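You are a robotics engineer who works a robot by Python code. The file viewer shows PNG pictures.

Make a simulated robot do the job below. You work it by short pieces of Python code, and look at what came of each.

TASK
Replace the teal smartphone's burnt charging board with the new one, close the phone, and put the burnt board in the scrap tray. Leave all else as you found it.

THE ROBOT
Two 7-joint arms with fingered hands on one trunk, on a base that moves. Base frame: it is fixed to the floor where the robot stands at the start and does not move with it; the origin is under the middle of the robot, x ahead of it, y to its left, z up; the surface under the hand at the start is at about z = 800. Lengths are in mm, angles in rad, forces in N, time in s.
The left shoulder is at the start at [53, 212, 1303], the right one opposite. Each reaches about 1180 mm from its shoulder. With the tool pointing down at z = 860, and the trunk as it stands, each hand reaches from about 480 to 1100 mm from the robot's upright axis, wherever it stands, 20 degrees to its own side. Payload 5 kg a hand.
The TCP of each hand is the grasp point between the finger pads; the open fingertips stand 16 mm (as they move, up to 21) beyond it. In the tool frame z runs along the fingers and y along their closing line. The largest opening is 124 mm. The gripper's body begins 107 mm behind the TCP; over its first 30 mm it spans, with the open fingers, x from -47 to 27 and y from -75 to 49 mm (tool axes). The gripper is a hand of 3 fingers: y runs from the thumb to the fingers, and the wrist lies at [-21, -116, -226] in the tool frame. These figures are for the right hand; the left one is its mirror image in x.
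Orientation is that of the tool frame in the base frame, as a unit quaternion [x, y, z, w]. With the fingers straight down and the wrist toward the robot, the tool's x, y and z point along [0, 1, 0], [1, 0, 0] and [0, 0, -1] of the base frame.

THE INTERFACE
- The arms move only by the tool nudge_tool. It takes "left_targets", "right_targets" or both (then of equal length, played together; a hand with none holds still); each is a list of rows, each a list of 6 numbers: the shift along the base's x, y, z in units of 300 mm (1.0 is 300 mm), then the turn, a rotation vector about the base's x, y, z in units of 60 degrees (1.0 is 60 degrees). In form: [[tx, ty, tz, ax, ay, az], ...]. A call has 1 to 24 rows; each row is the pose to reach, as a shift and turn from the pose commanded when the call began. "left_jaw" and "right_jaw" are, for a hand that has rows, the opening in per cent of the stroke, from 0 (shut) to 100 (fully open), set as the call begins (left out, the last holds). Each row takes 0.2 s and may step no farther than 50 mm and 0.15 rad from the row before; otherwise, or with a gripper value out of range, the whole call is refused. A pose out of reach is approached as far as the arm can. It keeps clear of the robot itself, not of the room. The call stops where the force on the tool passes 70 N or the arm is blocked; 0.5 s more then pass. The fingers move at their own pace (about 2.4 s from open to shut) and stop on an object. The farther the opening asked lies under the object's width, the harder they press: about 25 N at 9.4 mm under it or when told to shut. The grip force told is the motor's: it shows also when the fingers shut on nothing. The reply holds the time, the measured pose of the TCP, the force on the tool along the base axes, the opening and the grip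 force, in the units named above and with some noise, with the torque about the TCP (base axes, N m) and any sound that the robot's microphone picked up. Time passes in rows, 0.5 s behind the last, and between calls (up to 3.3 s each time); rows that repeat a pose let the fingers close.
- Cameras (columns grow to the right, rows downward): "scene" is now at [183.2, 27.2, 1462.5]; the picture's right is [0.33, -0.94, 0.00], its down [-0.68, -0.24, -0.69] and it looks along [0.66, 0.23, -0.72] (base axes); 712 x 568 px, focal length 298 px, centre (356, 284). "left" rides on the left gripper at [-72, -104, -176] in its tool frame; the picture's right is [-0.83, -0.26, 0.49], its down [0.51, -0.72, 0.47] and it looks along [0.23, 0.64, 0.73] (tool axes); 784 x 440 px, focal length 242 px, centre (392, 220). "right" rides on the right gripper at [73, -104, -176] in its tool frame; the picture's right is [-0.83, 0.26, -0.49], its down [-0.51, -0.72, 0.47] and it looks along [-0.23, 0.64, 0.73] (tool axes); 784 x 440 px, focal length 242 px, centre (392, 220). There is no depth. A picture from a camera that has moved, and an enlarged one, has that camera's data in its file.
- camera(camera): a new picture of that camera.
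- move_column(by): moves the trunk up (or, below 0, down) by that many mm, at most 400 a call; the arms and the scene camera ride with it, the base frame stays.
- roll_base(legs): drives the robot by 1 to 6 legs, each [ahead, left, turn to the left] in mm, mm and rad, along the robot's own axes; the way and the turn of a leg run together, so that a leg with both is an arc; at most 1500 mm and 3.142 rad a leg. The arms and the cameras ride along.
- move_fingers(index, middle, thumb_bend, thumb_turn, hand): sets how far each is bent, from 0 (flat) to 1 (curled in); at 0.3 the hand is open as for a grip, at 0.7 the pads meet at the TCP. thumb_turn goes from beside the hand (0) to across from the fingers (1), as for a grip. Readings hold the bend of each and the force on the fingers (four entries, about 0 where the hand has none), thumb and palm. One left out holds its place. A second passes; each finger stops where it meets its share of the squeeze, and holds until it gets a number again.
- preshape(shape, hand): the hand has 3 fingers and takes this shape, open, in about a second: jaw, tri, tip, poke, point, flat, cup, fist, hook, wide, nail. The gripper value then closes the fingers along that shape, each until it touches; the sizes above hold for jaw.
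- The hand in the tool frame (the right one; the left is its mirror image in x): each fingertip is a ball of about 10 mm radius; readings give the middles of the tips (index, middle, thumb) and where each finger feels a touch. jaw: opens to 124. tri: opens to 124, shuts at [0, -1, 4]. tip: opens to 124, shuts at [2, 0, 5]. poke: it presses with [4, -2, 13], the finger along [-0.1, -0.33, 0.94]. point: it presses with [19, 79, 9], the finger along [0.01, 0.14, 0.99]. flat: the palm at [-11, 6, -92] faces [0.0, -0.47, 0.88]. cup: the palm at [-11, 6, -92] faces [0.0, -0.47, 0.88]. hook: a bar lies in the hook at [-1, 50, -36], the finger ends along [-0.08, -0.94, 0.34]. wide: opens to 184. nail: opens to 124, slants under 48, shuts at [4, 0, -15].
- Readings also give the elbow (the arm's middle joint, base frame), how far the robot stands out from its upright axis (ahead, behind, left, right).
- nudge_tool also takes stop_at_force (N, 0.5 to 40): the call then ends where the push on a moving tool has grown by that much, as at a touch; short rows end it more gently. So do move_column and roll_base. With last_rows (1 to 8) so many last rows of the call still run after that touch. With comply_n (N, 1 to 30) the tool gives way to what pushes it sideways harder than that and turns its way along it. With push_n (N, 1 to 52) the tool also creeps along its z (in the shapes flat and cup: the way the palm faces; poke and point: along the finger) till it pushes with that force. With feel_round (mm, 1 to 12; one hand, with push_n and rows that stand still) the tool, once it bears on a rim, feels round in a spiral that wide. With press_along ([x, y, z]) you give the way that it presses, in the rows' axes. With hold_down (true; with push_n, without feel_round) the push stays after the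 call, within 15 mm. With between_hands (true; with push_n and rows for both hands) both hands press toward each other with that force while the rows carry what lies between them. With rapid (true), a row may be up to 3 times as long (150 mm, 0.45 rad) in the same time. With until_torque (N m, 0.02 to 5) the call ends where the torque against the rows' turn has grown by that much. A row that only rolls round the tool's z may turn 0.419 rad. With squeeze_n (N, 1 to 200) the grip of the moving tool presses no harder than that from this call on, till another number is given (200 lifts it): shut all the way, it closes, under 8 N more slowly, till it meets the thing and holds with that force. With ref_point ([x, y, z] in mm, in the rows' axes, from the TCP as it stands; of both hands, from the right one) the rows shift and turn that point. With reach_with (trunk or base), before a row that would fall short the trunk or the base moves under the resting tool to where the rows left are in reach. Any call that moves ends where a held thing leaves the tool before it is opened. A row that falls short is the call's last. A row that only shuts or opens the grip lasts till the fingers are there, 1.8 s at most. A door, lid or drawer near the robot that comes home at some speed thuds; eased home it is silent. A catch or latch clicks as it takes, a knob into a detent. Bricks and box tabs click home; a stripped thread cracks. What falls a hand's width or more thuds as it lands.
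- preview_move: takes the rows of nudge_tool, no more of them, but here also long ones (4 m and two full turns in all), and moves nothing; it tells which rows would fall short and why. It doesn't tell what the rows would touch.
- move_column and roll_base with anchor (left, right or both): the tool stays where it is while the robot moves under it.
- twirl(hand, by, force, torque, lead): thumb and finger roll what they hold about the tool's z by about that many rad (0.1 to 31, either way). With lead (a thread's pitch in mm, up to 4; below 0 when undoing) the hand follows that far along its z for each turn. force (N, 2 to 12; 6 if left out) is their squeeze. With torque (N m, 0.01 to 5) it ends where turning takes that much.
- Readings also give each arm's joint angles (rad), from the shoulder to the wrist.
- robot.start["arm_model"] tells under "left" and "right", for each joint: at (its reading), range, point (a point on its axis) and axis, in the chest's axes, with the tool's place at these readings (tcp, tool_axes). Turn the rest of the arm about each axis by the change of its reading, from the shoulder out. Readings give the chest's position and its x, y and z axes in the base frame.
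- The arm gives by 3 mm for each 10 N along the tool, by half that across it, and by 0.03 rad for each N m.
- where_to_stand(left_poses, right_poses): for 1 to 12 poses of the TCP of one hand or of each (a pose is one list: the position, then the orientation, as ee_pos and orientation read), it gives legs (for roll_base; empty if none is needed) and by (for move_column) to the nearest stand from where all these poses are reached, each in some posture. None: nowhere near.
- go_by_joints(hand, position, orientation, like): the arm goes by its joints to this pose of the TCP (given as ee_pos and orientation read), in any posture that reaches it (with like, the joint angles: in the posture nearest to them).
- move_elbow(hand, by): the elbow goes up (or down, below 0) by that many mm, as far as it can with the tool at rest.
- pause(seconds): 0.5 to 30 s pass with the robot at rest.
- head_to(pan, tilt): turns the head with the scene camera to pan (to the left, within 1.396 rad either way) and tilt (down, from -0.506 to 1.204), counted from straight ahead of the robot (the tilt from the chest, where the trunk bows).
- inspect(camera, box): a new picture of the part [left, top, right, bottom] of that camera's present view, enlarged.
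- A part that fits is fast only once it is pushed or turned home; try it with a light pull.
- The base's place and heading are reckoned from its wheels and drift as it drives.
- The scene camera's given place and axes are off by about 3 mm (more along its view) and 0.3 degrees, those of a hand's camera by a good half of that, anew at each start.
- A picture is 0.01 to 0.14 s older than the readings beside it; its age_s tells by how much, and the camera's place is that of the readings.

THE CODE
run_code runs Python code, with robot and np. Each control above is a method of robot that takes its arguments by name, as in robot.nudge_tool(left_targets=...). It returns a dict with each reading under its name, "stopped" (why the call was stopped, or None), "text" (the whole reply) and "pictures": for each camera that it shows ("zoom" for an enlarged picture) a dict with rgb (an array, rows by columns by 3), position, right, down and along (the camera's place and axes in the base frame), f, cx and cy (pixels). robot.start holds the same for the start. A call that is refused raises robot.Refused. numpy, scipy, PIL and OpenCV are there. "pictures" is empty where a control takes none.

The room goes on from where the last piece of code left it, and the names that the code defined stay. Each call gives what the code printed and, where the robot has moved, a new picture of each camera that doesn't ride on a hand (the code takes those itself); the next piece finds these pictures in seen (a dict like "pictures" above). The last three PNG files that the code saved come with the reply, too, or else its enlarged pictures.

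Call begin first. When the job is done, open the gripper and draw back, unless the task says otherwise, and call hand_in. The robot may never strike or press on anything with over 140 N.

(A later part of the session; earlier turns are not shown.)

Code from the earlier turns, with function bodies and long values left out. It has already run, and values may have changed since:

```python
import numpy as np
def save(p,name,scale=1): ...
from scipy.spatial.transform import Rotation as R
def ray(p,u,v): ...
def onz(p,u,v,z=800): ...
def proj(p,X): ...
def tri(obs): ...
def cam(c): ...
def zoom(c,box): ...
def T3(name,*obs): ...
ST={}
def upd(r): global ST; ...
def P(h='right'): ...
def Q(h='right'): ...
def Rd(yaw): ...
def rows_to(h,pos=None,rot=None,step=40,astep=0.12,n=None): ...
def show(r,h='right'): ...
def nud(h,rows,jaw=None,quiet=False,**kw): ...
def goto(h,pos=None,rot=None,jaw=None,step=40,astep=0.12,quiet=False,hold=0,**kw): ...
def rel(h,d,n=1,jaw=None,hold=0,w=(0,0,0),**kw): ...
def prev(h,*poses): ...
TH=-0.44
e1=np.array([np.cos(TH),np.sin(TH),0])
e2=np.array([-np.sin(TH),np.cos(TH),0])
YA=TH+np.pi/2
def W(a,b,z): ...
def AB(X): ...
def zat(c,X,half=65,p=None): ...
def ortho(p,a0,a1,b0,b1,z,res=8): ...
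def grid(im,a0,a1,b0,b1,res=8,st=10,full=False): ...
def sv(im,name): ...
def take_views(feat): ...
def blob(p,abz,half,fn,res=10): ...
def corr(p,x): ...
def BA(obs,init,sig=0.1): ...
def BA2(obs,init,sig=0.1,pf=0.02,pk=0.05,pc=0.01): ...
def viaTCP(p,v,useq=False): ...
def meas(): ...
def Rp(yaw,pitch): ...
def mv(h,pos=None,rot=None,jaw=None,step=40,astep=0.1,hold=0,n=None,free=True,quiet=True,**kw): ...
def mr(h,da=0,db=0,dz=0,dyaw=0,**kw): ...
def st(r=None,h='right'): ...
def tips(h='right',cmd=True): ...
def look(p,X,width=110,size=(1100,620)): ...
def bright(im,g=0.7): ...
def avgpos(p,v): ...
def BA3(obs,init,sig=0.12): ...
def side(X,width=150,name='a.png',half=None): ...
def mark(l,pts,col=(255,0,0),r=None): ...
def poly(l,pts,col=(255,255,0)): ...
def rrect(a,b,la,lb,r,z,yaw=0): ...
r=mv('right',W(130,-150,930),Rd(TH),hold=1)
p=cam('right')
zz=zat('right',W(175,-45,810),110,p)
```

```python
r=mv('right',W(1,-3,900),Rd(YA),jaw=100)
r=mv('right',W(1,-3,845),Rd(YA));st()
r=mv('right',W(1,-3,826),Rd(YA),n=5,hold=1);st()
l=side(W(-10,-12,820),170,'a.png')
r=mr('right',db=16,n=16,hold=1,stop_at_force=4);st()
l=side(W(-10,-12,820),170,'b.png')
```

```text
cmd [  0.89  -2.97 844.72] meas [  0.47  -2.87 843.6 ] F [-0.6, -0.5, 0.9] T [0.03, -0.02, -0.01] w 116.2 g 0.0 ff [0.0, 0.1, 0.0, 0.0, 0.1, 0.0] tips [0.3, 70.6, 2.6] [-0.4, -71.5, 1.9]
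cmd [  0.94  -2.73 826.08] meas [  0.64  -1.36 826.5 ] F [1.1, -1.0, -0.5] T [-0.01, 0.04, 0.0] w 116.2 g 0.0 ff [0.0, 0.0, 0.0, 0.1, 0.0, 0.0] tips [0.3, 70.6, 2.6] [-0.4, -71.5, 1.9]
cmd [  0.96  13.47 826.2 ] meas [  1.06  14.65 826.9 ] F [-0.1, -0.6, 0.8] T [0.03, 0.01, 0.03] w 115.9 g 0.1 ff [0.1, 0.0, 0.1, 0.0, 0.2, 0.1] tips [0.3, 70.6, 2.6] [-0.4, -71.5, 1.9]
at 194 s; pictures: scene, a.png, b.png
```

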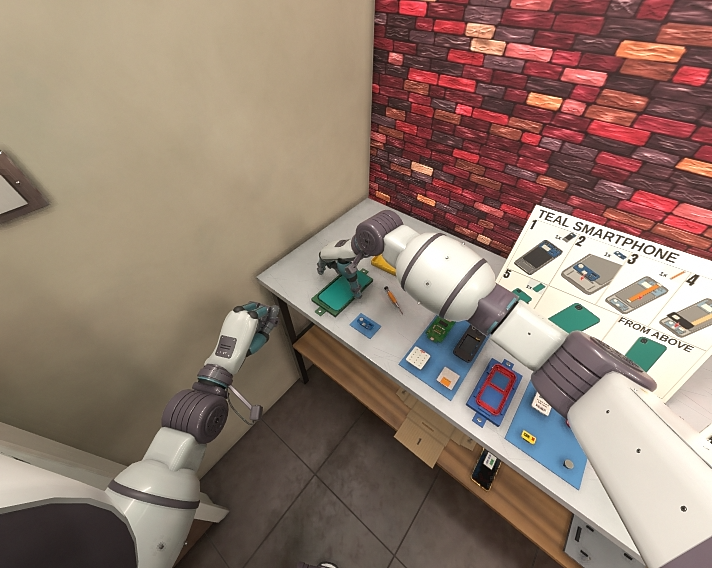

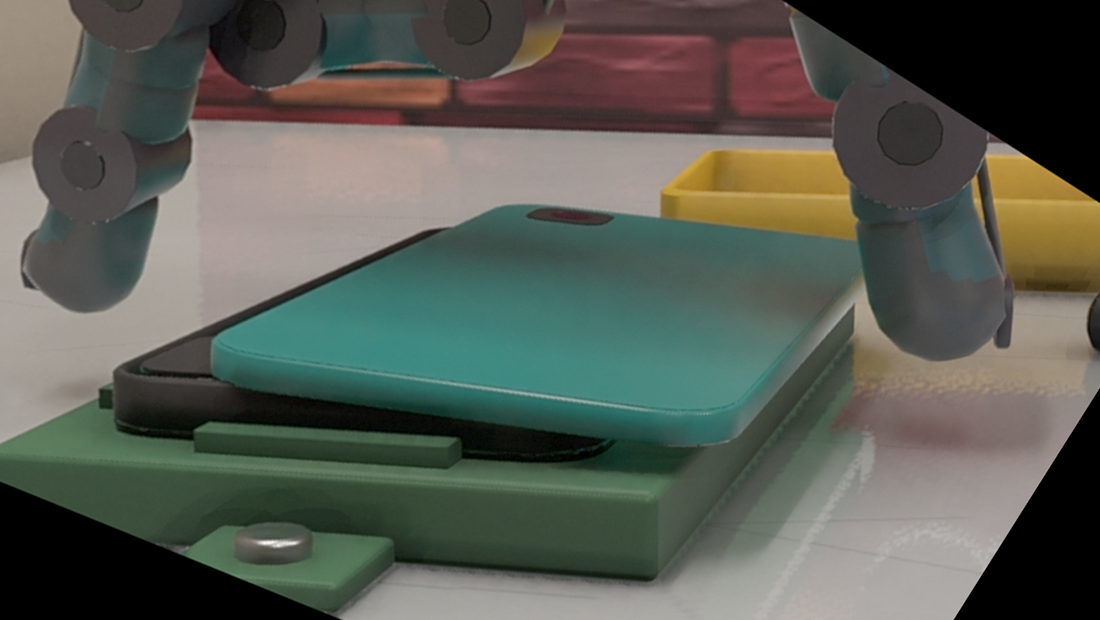

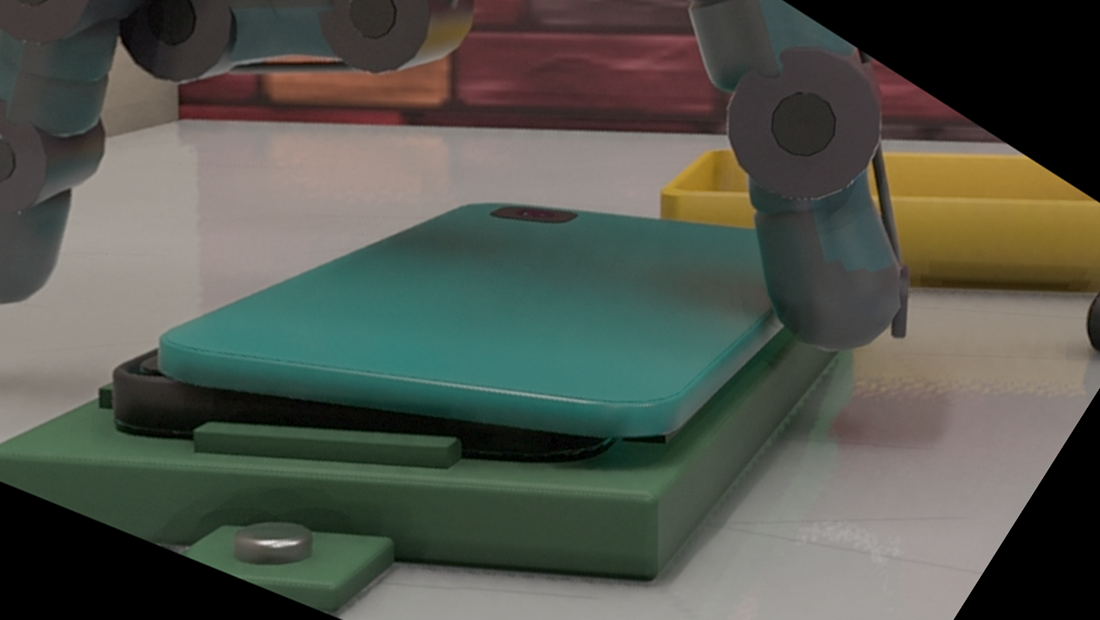

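```python
r=mr('right',db=5.5,n=8,hold=1,stop_at_force=4);st()
l=side(W(-10,-12,820),170,'b.png')
```

```text
cmd [  1.    19.07 826.26] meas [  1.32  19.74 826.7 ] F [0.2, -0.7, 0.6] T [0.0, 0.0, -0.05] w 115.8 g 0.2 ff [0.1, 0.1, 0.0, 0.1, 0.1, 0.0] tips [0.3, 70.6, 2.6] [-0.4, -71.5, 1.9]
at 198 s; pictures: scene, b.png
```

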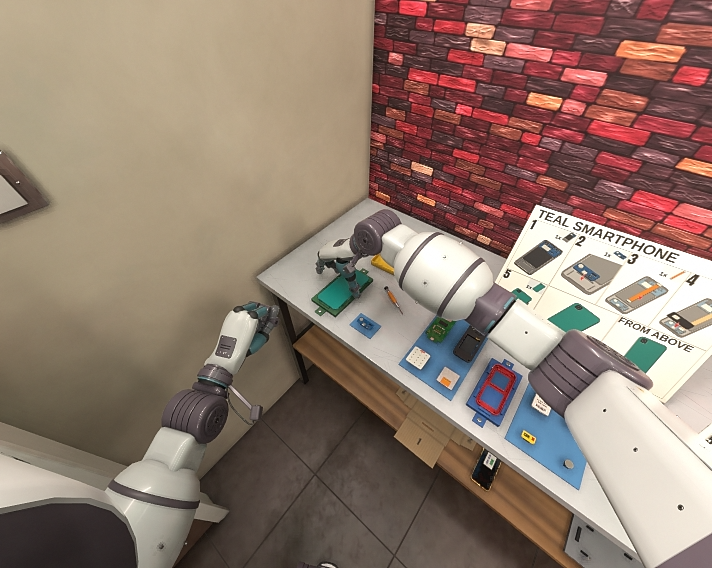

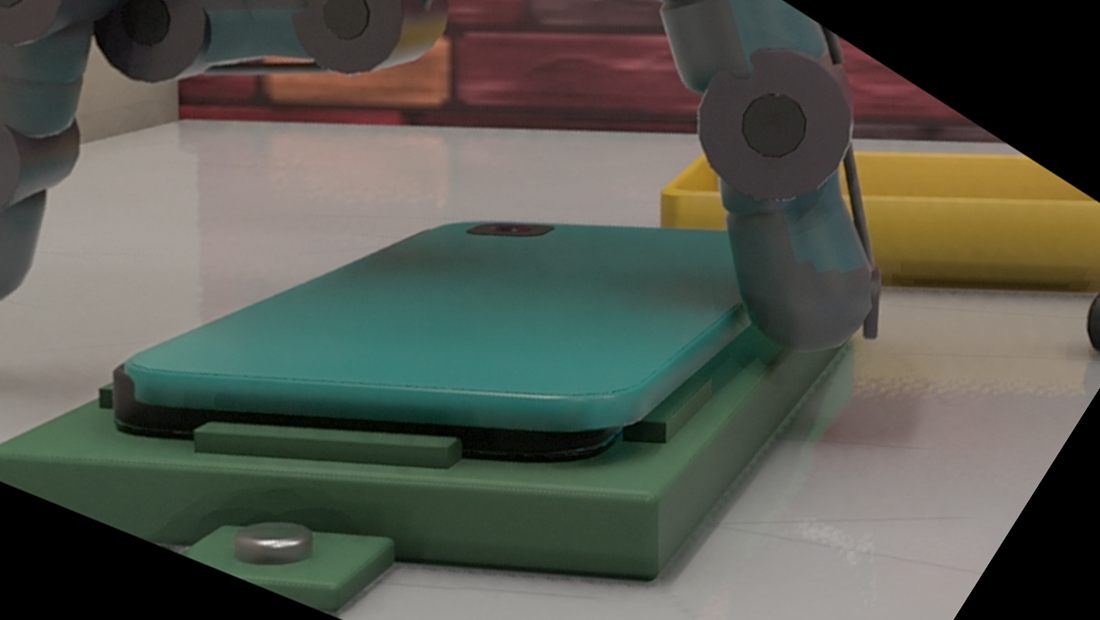

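```python
r=mr('right',db=-2);r=mr('right',dz=12)
r=mv('right',W(1,28.2,838),hold=1);st()
r=mv('right',W(1,28.2,834),n=4,hold=1,free=False);st()
l=side(W(-10,-12,820),170,'a.png')
for i in range(8):
    r=mr('right',dz=-0.5,hold=2,free=False);st()
    if r['right_finger forces'][4]>1.2: break
l=side(W(-10,-12,820),170,'b.png')
```

```text
cmd [  0.97  28.03 838.09] meas [  0.62  26.38 839.  ] F [0.5, -0.1, -0.1] T [0.05, -0.01, -0.02] w 115.8 g 0.0 ff [0.1, 0.0, 0.0, 0.1, 0.0, 0.0] tips [0.3, 70.6, 2.6] [-0.4, -71.5, 1.9]
   >> right_touch: [-, -, [-0.1, -71.1, 11.6]]
cmd [  1.   28.2 834. ] meas [  0.69  27.41 833.5 ] F [0.2, -0.3, 0.6] T [-0.03, -0.03, 0.0] w 115.8 g 0.0 ff [0.0, 0.0, 0.1, 0.1, 0.6, 0.0] tips [0.3, 70.6, 2.6] [-0.4, -71.5, 1.9]
   >> right_touch: [-, -, [0.5, -70.3, 12.5]]
cmd [  1.   28.2 833.5] meas [  0.74  27.31 833.6 ] F [0.13, -0.01, 0.38] T [-0.05, 0.0, 0.0] w 120.5 g 0.2 ff [0.0, 0.1, 0.0, 0.0, 0.5, 0.1] tips [0.3, 70.6, 2.6] [0.3, -73.0, 2.2]
   >> right_touch: [-, -, [0.3, -71.4, 11.7]]
cmd [  1.   28.2 833. ] meas [  1.12  28.6  833.3 ] F [-0.18, -0.52, 0.76] T [-0.1, 0.0, -0.04] w 118.6 g 0.1 ff [0.0, 0.0, 0.0, 0.0, 0.8, 0.0] tips [0.3, 70.6, 2.6] [0.3, -73.0, 2.2]
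   >> right_touch: [-, -, [-0.5, -71.0, 10.6]]
cmd [  1.   28.2 832.5] meas [  1.23  27.44 831.3 ] F [-0.02, 0.1, 0.14] T [-0.06, 0.02, 0.0] w 121.0 g 0.1 ff [0.1, 0.0, 0.0, 0.0, 0.8, 0.0] tips [0.3, 70.6, 2.6] [-0.4, -73.9, 1.5]
   >> right_touch: [-, -, [0.4, -69.9, 11.4]]
cmd [  1.   28.2 832. ] meas [  1.32  27.26 831.6 ] F [-0.42, -0.87, 0.95] T [-0.04, 0.02, 0.02] w 122.8 g 0.0 ff [0.1, 0.0, 0.1, 0.0, 1.4, 0.0] tips [0.3, 70.6, 2.6] [0.2, -72.9, 1.8]
at 209 s; pictures: scene, a.png, b.png
```

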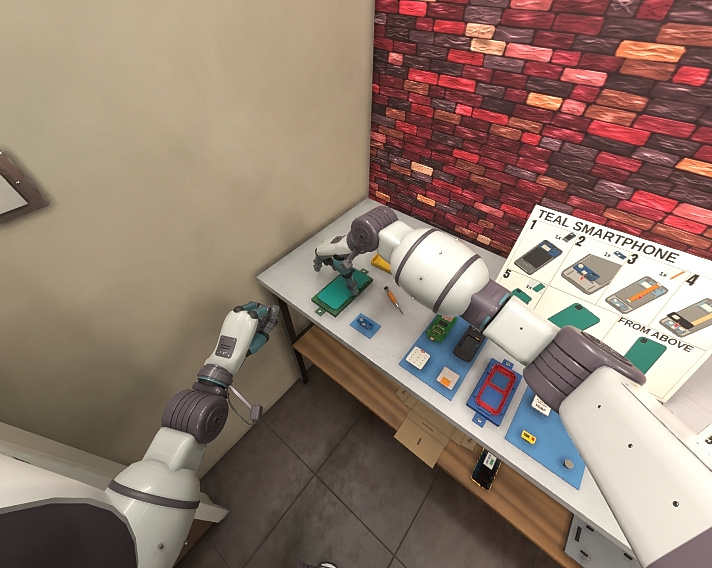

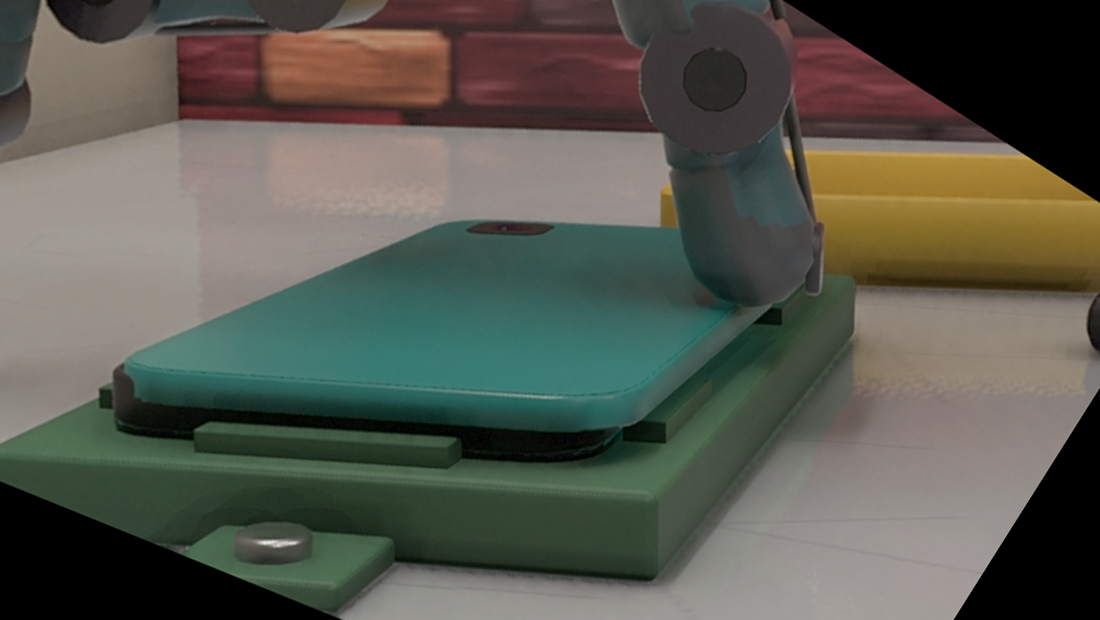

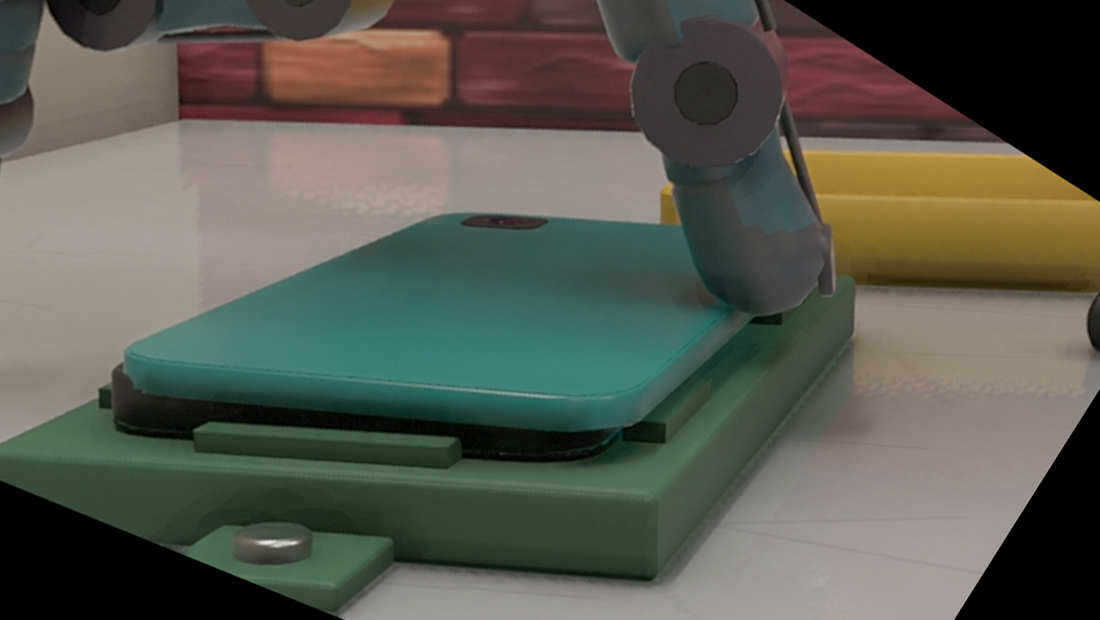

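```python
for i in range(2):
    r=mr('right',dz=-0.5,db=0.3,hold=2,free=False);st()
    l=side(W(-10,-12,820),170,'ab'[i]+'.png')
```

```text
>> right_touch: [-, -, [0.3, -70.1, 10.9]]
cmd [  1.   28.5 831.5] meas [  0.78  27.45 831.3 ] F [-0.17, -1.7, 1.56] T [-0.15, 0.01, -0.02] w 122.8 g 0.0 ff [0.1, 0.1, 0.0, 0.0, 2.4, 0.0] tips [0.3, 70.6, 2.6] [0.2, -72.9, 1.8]
   >> right_touch: [-, -, [-0.6, -70.4, 11.1]]
cmd [  1.   28.8 831. ] meas [  1.63  27.52 831.  ] F [-1.08, -2.31, 1.89] T [-0.16, 0.01, 0.03] w 117.0 g 0.1 ff [0.0, 0.1, 0.0, 0.0, 2.5, 0.1] tips [0.3, 70.6, 2.6] [0.2, -72.9, 1.8]
at 211 s; pictures: scene, a.png, b.png
```

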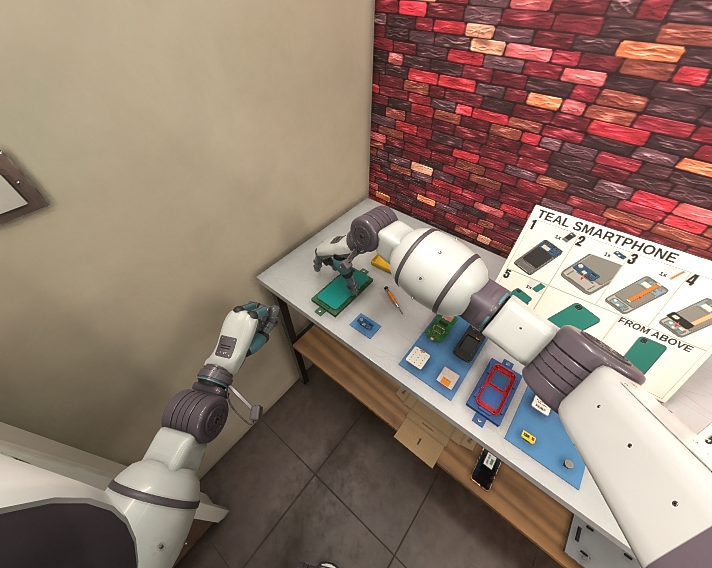

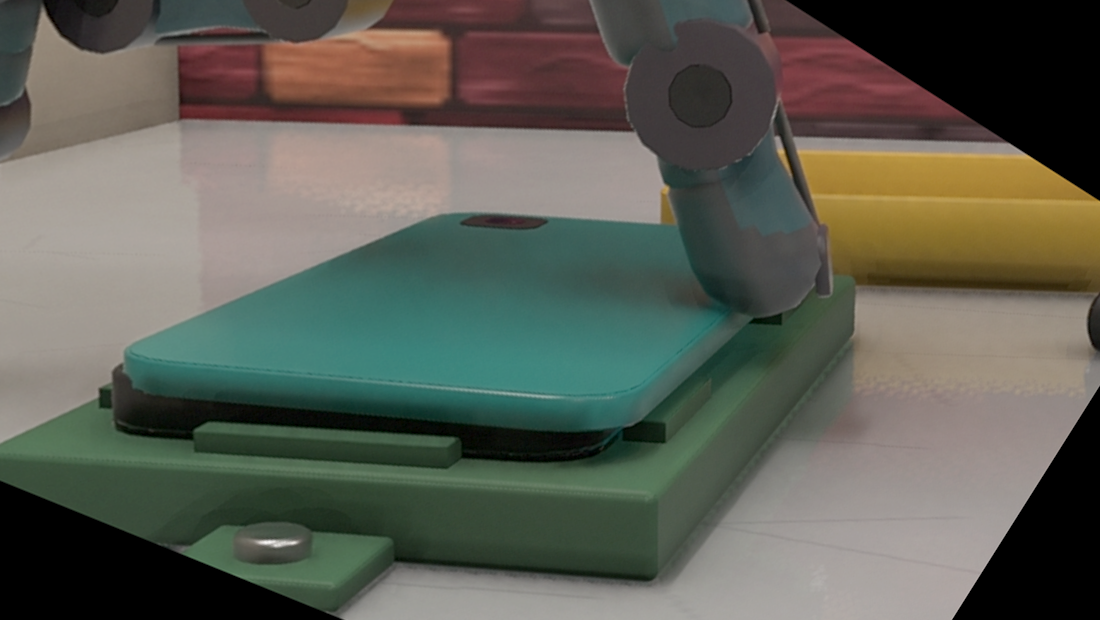

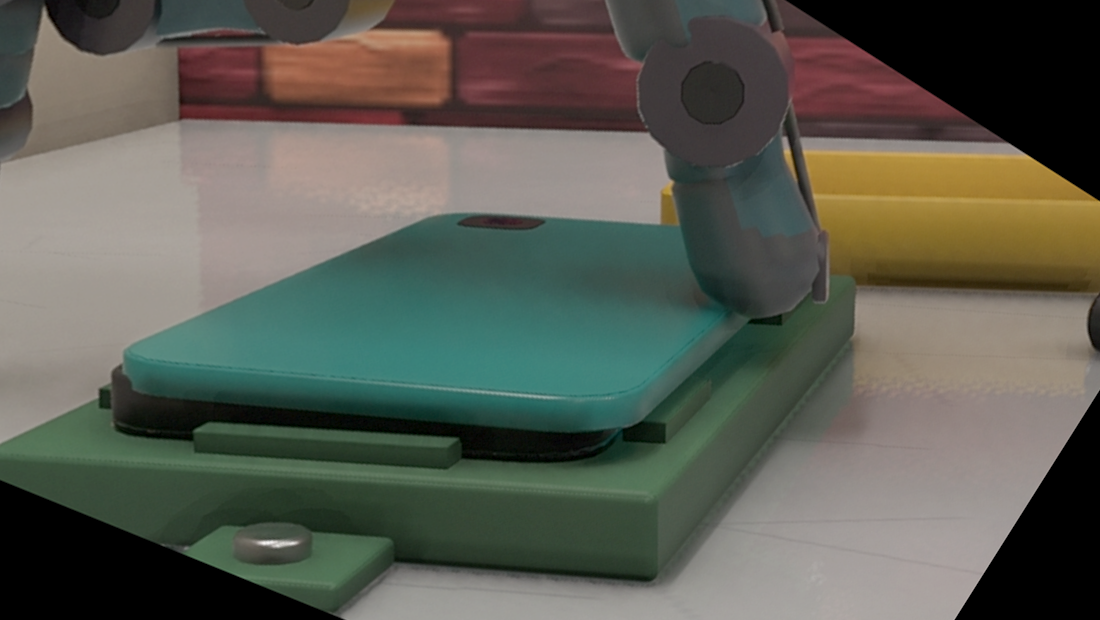

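```python
for i in range(2):
    r=mr('right',db=-0.8,hold=3,free=False);st()
    l=side(W(-10,-12,820),170,'ab'[i]+'.png')
```

```text
>> right_touch: [-, -, [-0.6, -69.3, 11.4]]
cmd [  1.  28. 831.] meas [  1.01  27.44 831.3 ] F [-1.11, -1.99, 2.13] T [-0.13, 0.04, 0.03] w 115.9 g 0.1 ff [0.0, 0.1, 0.1, 0.1, 2.4, 0.0] tips [0.3, 70.6, 2.6] [0.2, -71.8, 2.6]
   >> right_touch: [-, -, [0.1, -69.4, 11.6]]
cmd [  1.   27.2 831. ] meas [  0.91  27.18 831.6 ] F [0.02, -1.96, 2.24] T [-0.18, 0.1, 0.04] w 112.8 g 0.0 ff [0.0, 0.0, 0.0, 0.0, 2.7, 0.1] tips [0.3, 70.6, 2.6] [1.0, -70.4, 2.2]
at 215 s; pictures: scene, a.png, b.png
```

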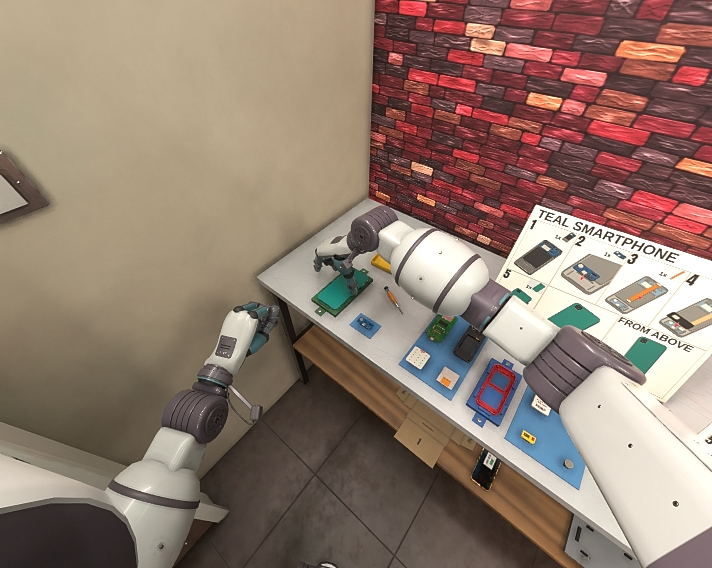

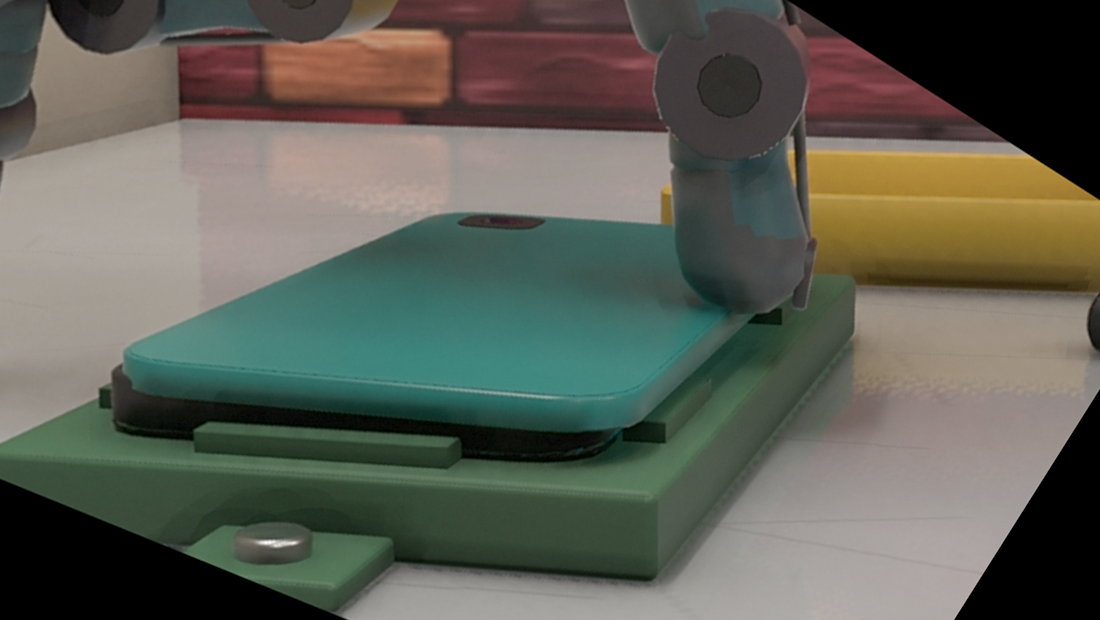

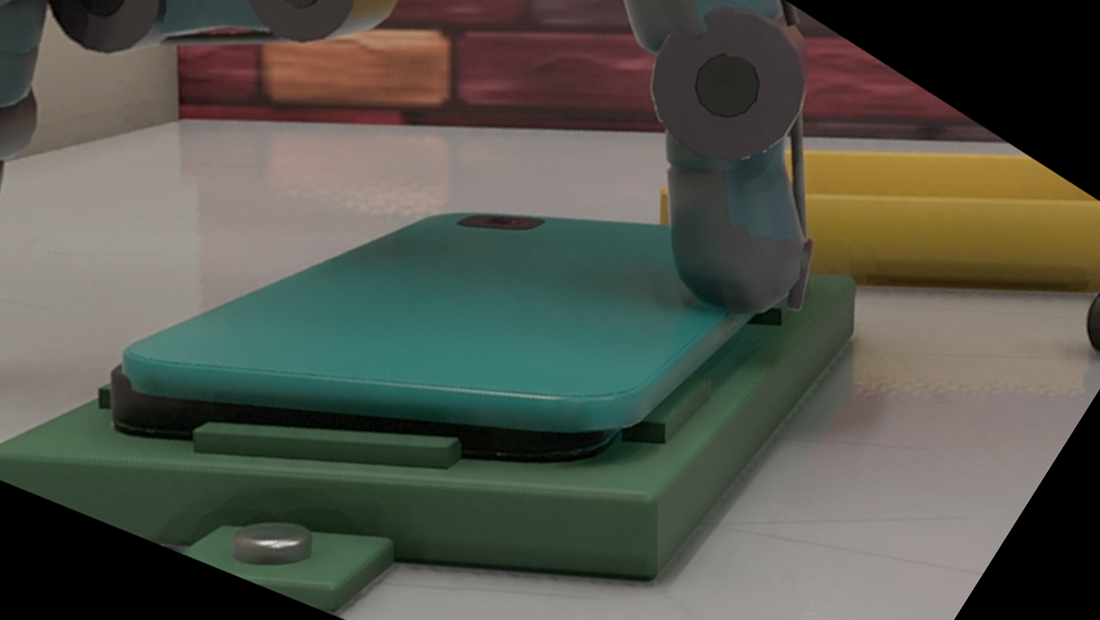

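```python
def fm(s=1.5,h='right'):
    r=upd(robot.pause(seconds=s));f=np.array(r[h+'_mean force']);return np.array([f@e1,f@e2,f[2]])
for i in range(4):
    r=mr('right',db=-0.7,hold=1,free=False);f=fm();print(f,ST['right_finger forces'],ST.get('right_touch'),ST['right_fingertips'][2])
    if f[1]>-0.3: break
l=side(W(-10,-12,820),170,'a.png')
```

```text
>> right_touch: [-, -, [0.1, -69.1, 10.3]]
[ 0.28 -1.64  3.21] [0.0, 0.0, 0.0, 0.0, 3.9, 0.0] [None, None, [-0.3, -67.3, 11.1]] [-0.9, -68.3, 2.1]
   >> right_touch: [-, -, [0.3, -68.1, 11.0]]
[ 0.56 -1.61  2.72] [0.0, 0.0, 0.1, 0.1, 2.9, 0.0] [None, None, [1.6, -67.9, 11.6]] [1.1, -69.2, 2.4]
   >> right_touch: [-, -, [0.7, -65.3, 10.6]]
[ 0.18 -0.8   1.32] [0.0, 0.0, 0.0, 0.0, 1.4, 0.0] [None, None, [1.4, -66.9, 10.7]] [0.2, -67.7, 3.3]
   >> right_touch: [-, -, [1.2, -64.4, 11.4]]
[ 0.27 -0.66  1.3 ] [0.1, 0.1, 0.1, 0.0, 1.2, 0.0] [None, None, [0.3, -65.7, 10.9]] [0.2, -67.7, 3.3]
at 227 s; pictures: scene, a.png
```

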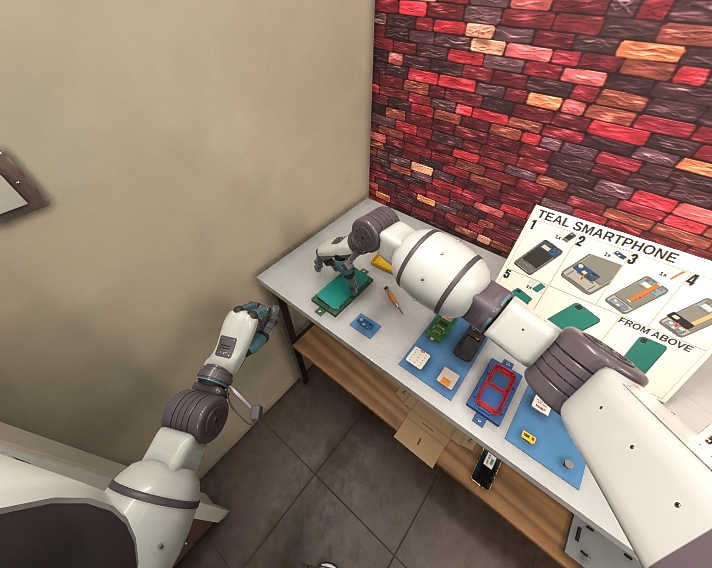

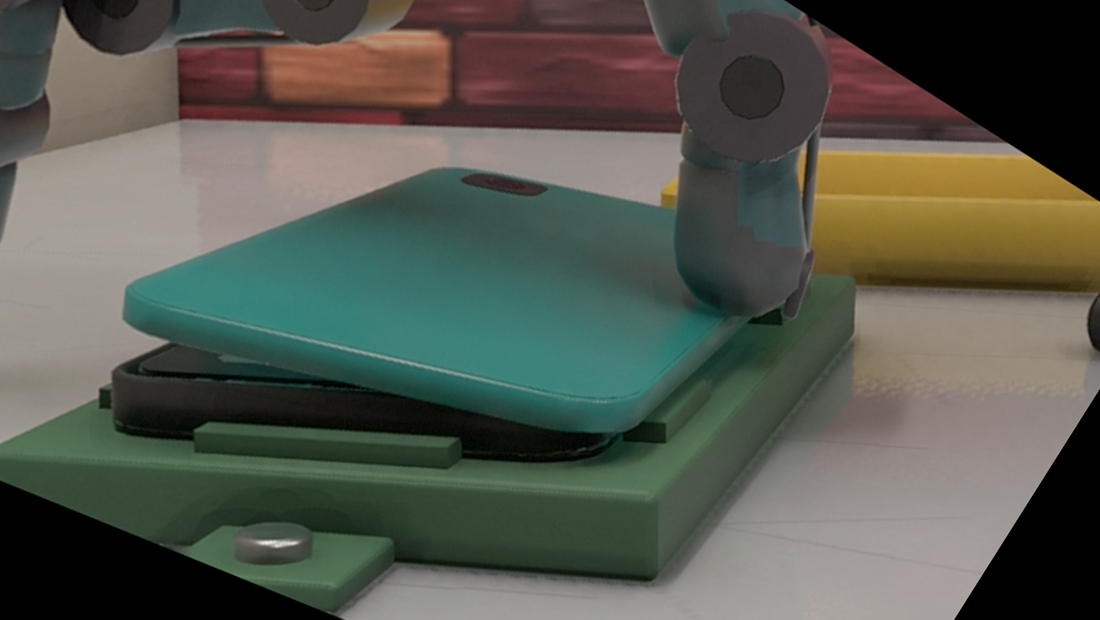

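```python
for i in range(2):
    r=mr('right',db=0.8,hold=1,free=False);f=fm(0.6);print(f,ST['right_finger forces'],ST.get('right_touch'),ST['right_fingertips'][2])
    l=side(W(-10,-12,820),170,'ab'[i]+'.png')
```

```text
>> right_touch: [-, -, [1.9, -66.6, 11.5]]
[ 0.65 -0.57  1.21] [0.1, 0.0, 0.0, 0.1, 1.3, 0.1] [None, None, [2.3, -65.8, 11.3]] [1.9, -68.0, 2.4]
   >> right_touch: [-, -, [2.3, -65.5, 11.4]]
[ 0.59 -1.18  1.72] [0.0, 0.1, 0.0, 0.0, 1.9, 0.0] [None, None, [2.6, -65.3, 11.2]] [1.9, -69.2, 1.6]
at 234 s; pictures: scene, a.png, b.png
```

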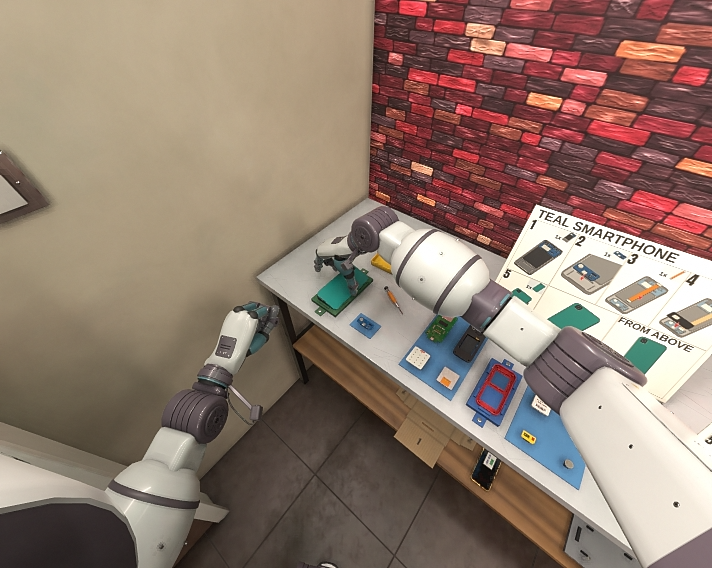

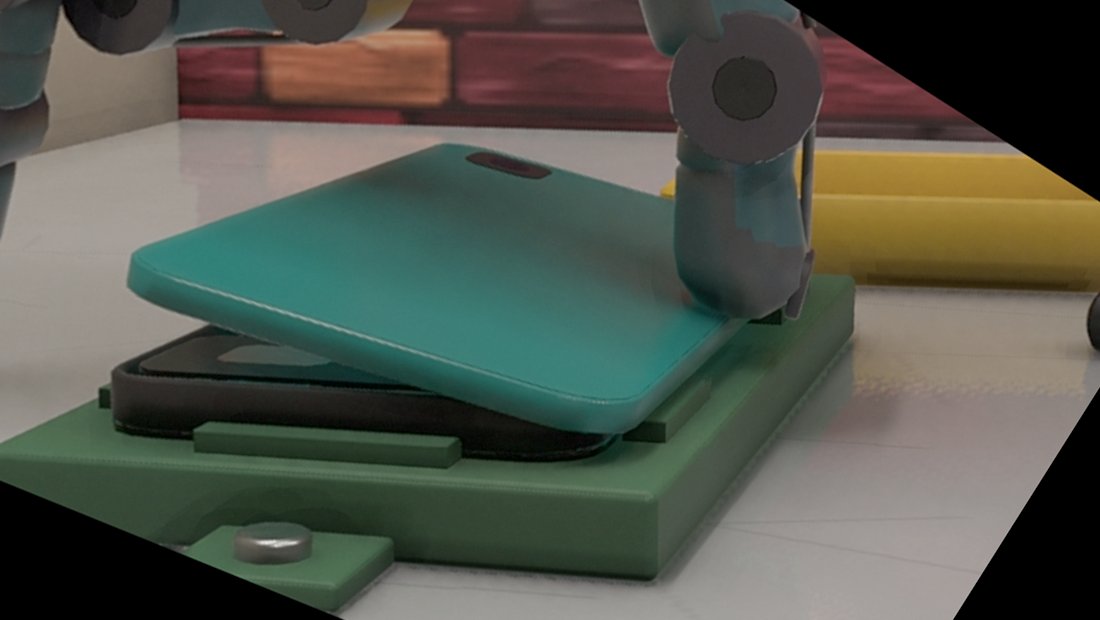

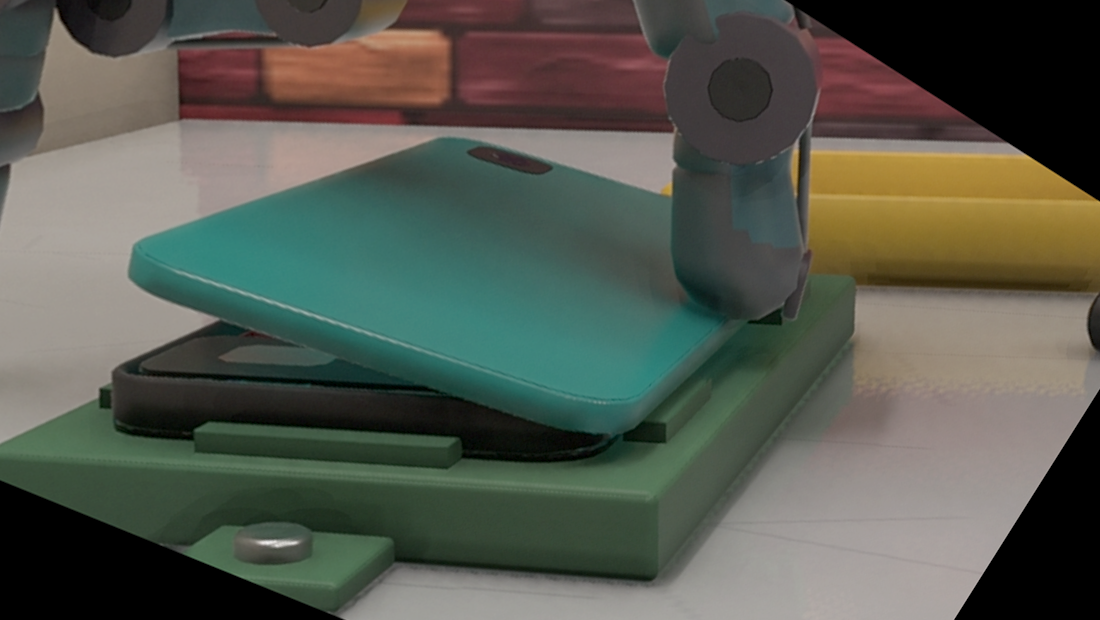

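```python
for i in range(3):
    r=mr('right',db=0.9,dz=0.3,hold=1,free=False);f=fm(0.6);print(f,ST['right_finger forces'],ST.get('right_touch'),ST['right_fingertips'][2])
    l=side(W(-10,-12,820),170,'abc'[i]+'.png')
```

```text
>> right_touch: [-, -, [1.9, -68.1, 10.9]]
[ 0.08 -0.95  1.48] [0.1, 0.0, 0.0, 0.1, 1.9, 0.1] [None, None, [1.7, -67.2, 10.9]] [2.2, -67.8, 1.1]
   >> right_touch: [-, -, [1.4, -67.3, 10.9]]
[-0.45 -1.09  1.36] [0.0, 0.1, 0.1, 0.0, 1.7, 0.0] [None, None, [0.4, -67.5, 11.3]] [1.2, -69.1, 1.3]
   >> right_touch: [-, -, [1.2, -68.2, 10.8]]
[ 0.05 -0.71  1.81] [0.1, 0.0, 0.0, 0.0, 1.9, 0.0] [None, None, [1.2, -67.9, 11.3]] [1.4, -68.7, 2.0]
at 243 s; pictures: scene, a.png, b.png, c.png
```

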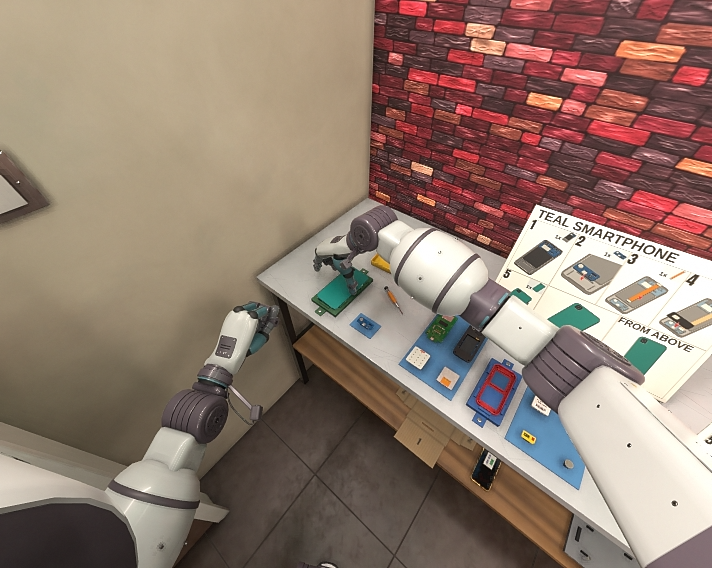

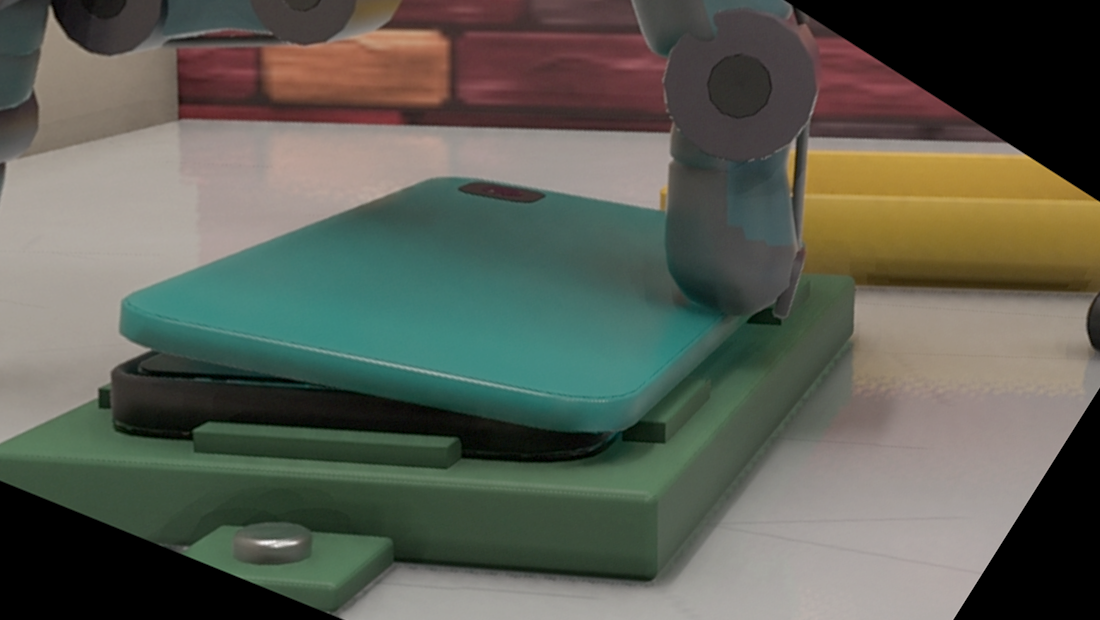

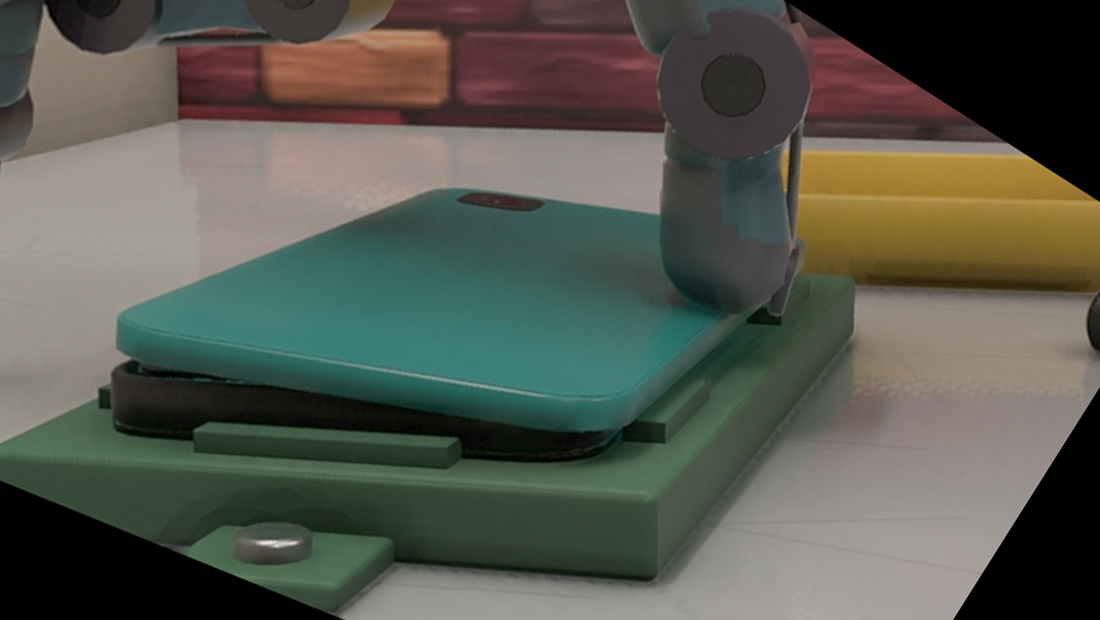

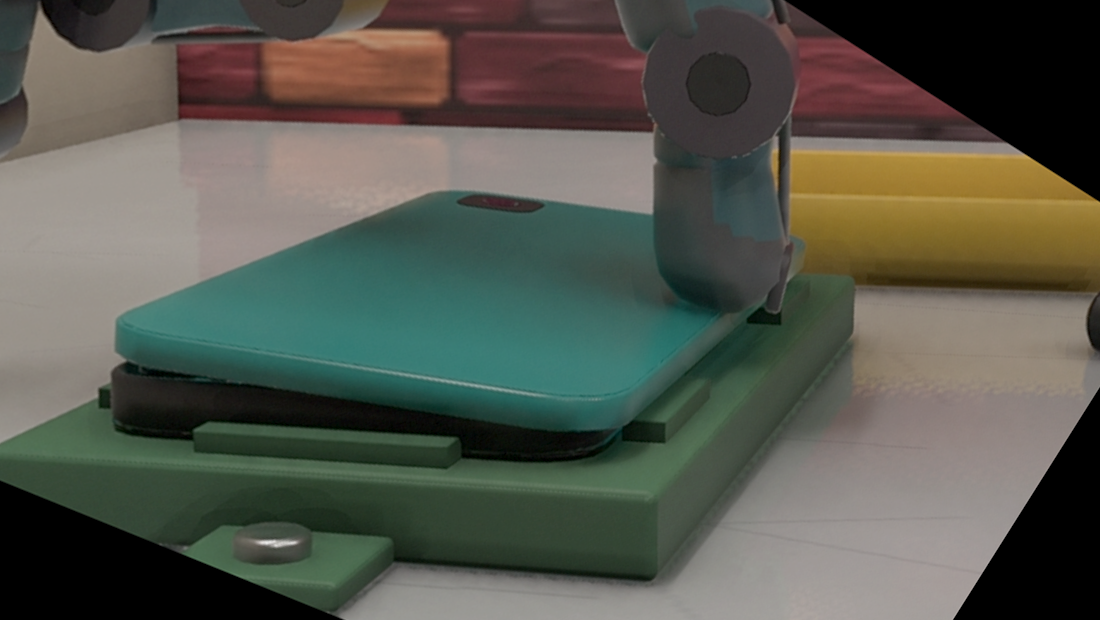

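```python
r=mr('right',dz=3,n=6,hold=1,free=False);r=mr('right',dz=12);st()
l=side(W(-10,-12,820),170,'a.png')
```

```text
cmd [  0.97  28.53 846.93] meas [  0.59  26.69 847.3 ] F [0.0, 0.2, 0.0] T [-0.03, -0.03, 0.03] w 122.6 g 0.0 ff [0.0, 0.0, 0.0, 0.0, 0.0, 0.1] tips [0.3, 70.6, 2.6] [0.0, -71.8, 1.9]
at 247 s; pictures: scene, a.png
```

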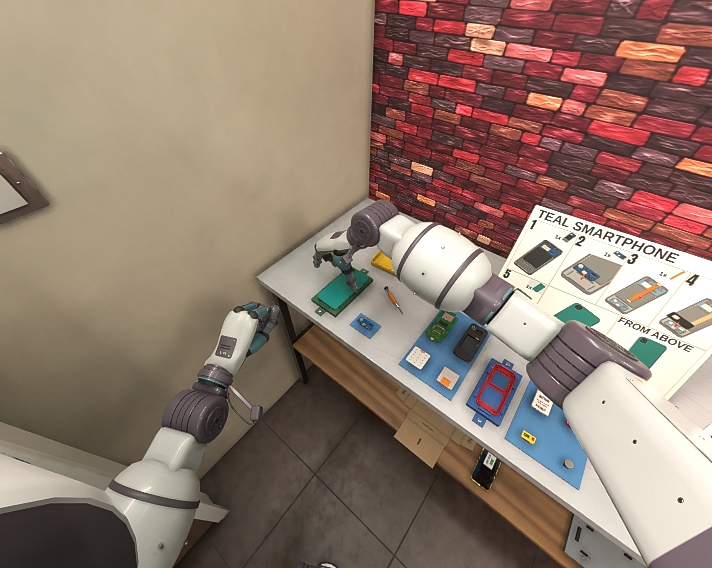

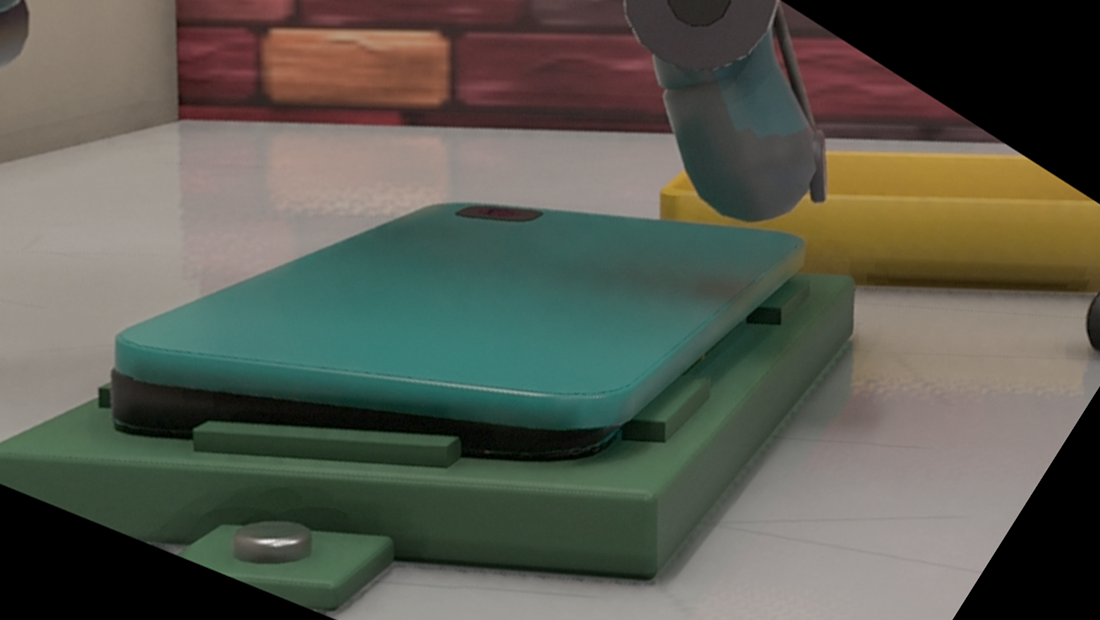

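```python
def tilt(rot,about,ang): return R.from_rotvec(np.array(about)*ang)*rot
r=mv('right',W(0,-4.4,865),Rd(YA))
r=upd(robot.preshape(shape='jaw',hand='right'))
Rc=tilt(Rd(YA),e1,0.048)
r=mv('right',W(0,-4.4,845),Rc,jaw=65,hold=6);st()
r=mv('right',W(0,-4.4,833),Rc,hold=1);st()
r=mv('right',W(0,-4.4,826.8),Rc,n=6,hold=2,free=False);st();print(r['right_fingertips'])
l=side(W(-10,-2,820),150,'a.png')
```

```text
cmd [  0.03  -4.34 844.95] meas [  0.36  -3.59 844.4 ] F [0.12, 0.06, 0.28] T [0.01, 0.0, -0.01] w 80.4 g 0.1 ff [0.0, 0.0, 0.0, 0.1, 0.1, 0.1] tips [8.4, 48.8, 4.9] [-0.2, -51.0, 4.2]
cmd [ -0.11  -4.4  832.96] meas [ -1.49  -4.35 832.5 ] F [0.1, -0.7, -0.4] T [0.01, 0.01, 0.0] w 80.4 g 0.0 ff [0.0, 0.0, 0.0, 0.1, 0.0, 0.0] tips [8.4, 48.8, 4.9] [-0.2, -51.0, 4.2]
   >> right_touch: [-, -, [0.2, -46.1, 12.3]]
cmd [  0.   -4.4 826.8] meas [  0.89  -3.78 825.9 ] F [-0.54, 0.14, 0.67] T [-0.04, 0.03, 0.04] w 80.4 g 0.1 ff [0.0, 0.0, 0.1, 0.0, 0.6, 0.1] tips [8.4, 48.8, 4.9] [-0.2, -51.0, 4.2]
[[8.4, 48.8, 4.9], [-16.3, 50.1, 5.8], [-0.2, -51.0, 4.2]]
at 254 s; pictures: scene, a.png
```

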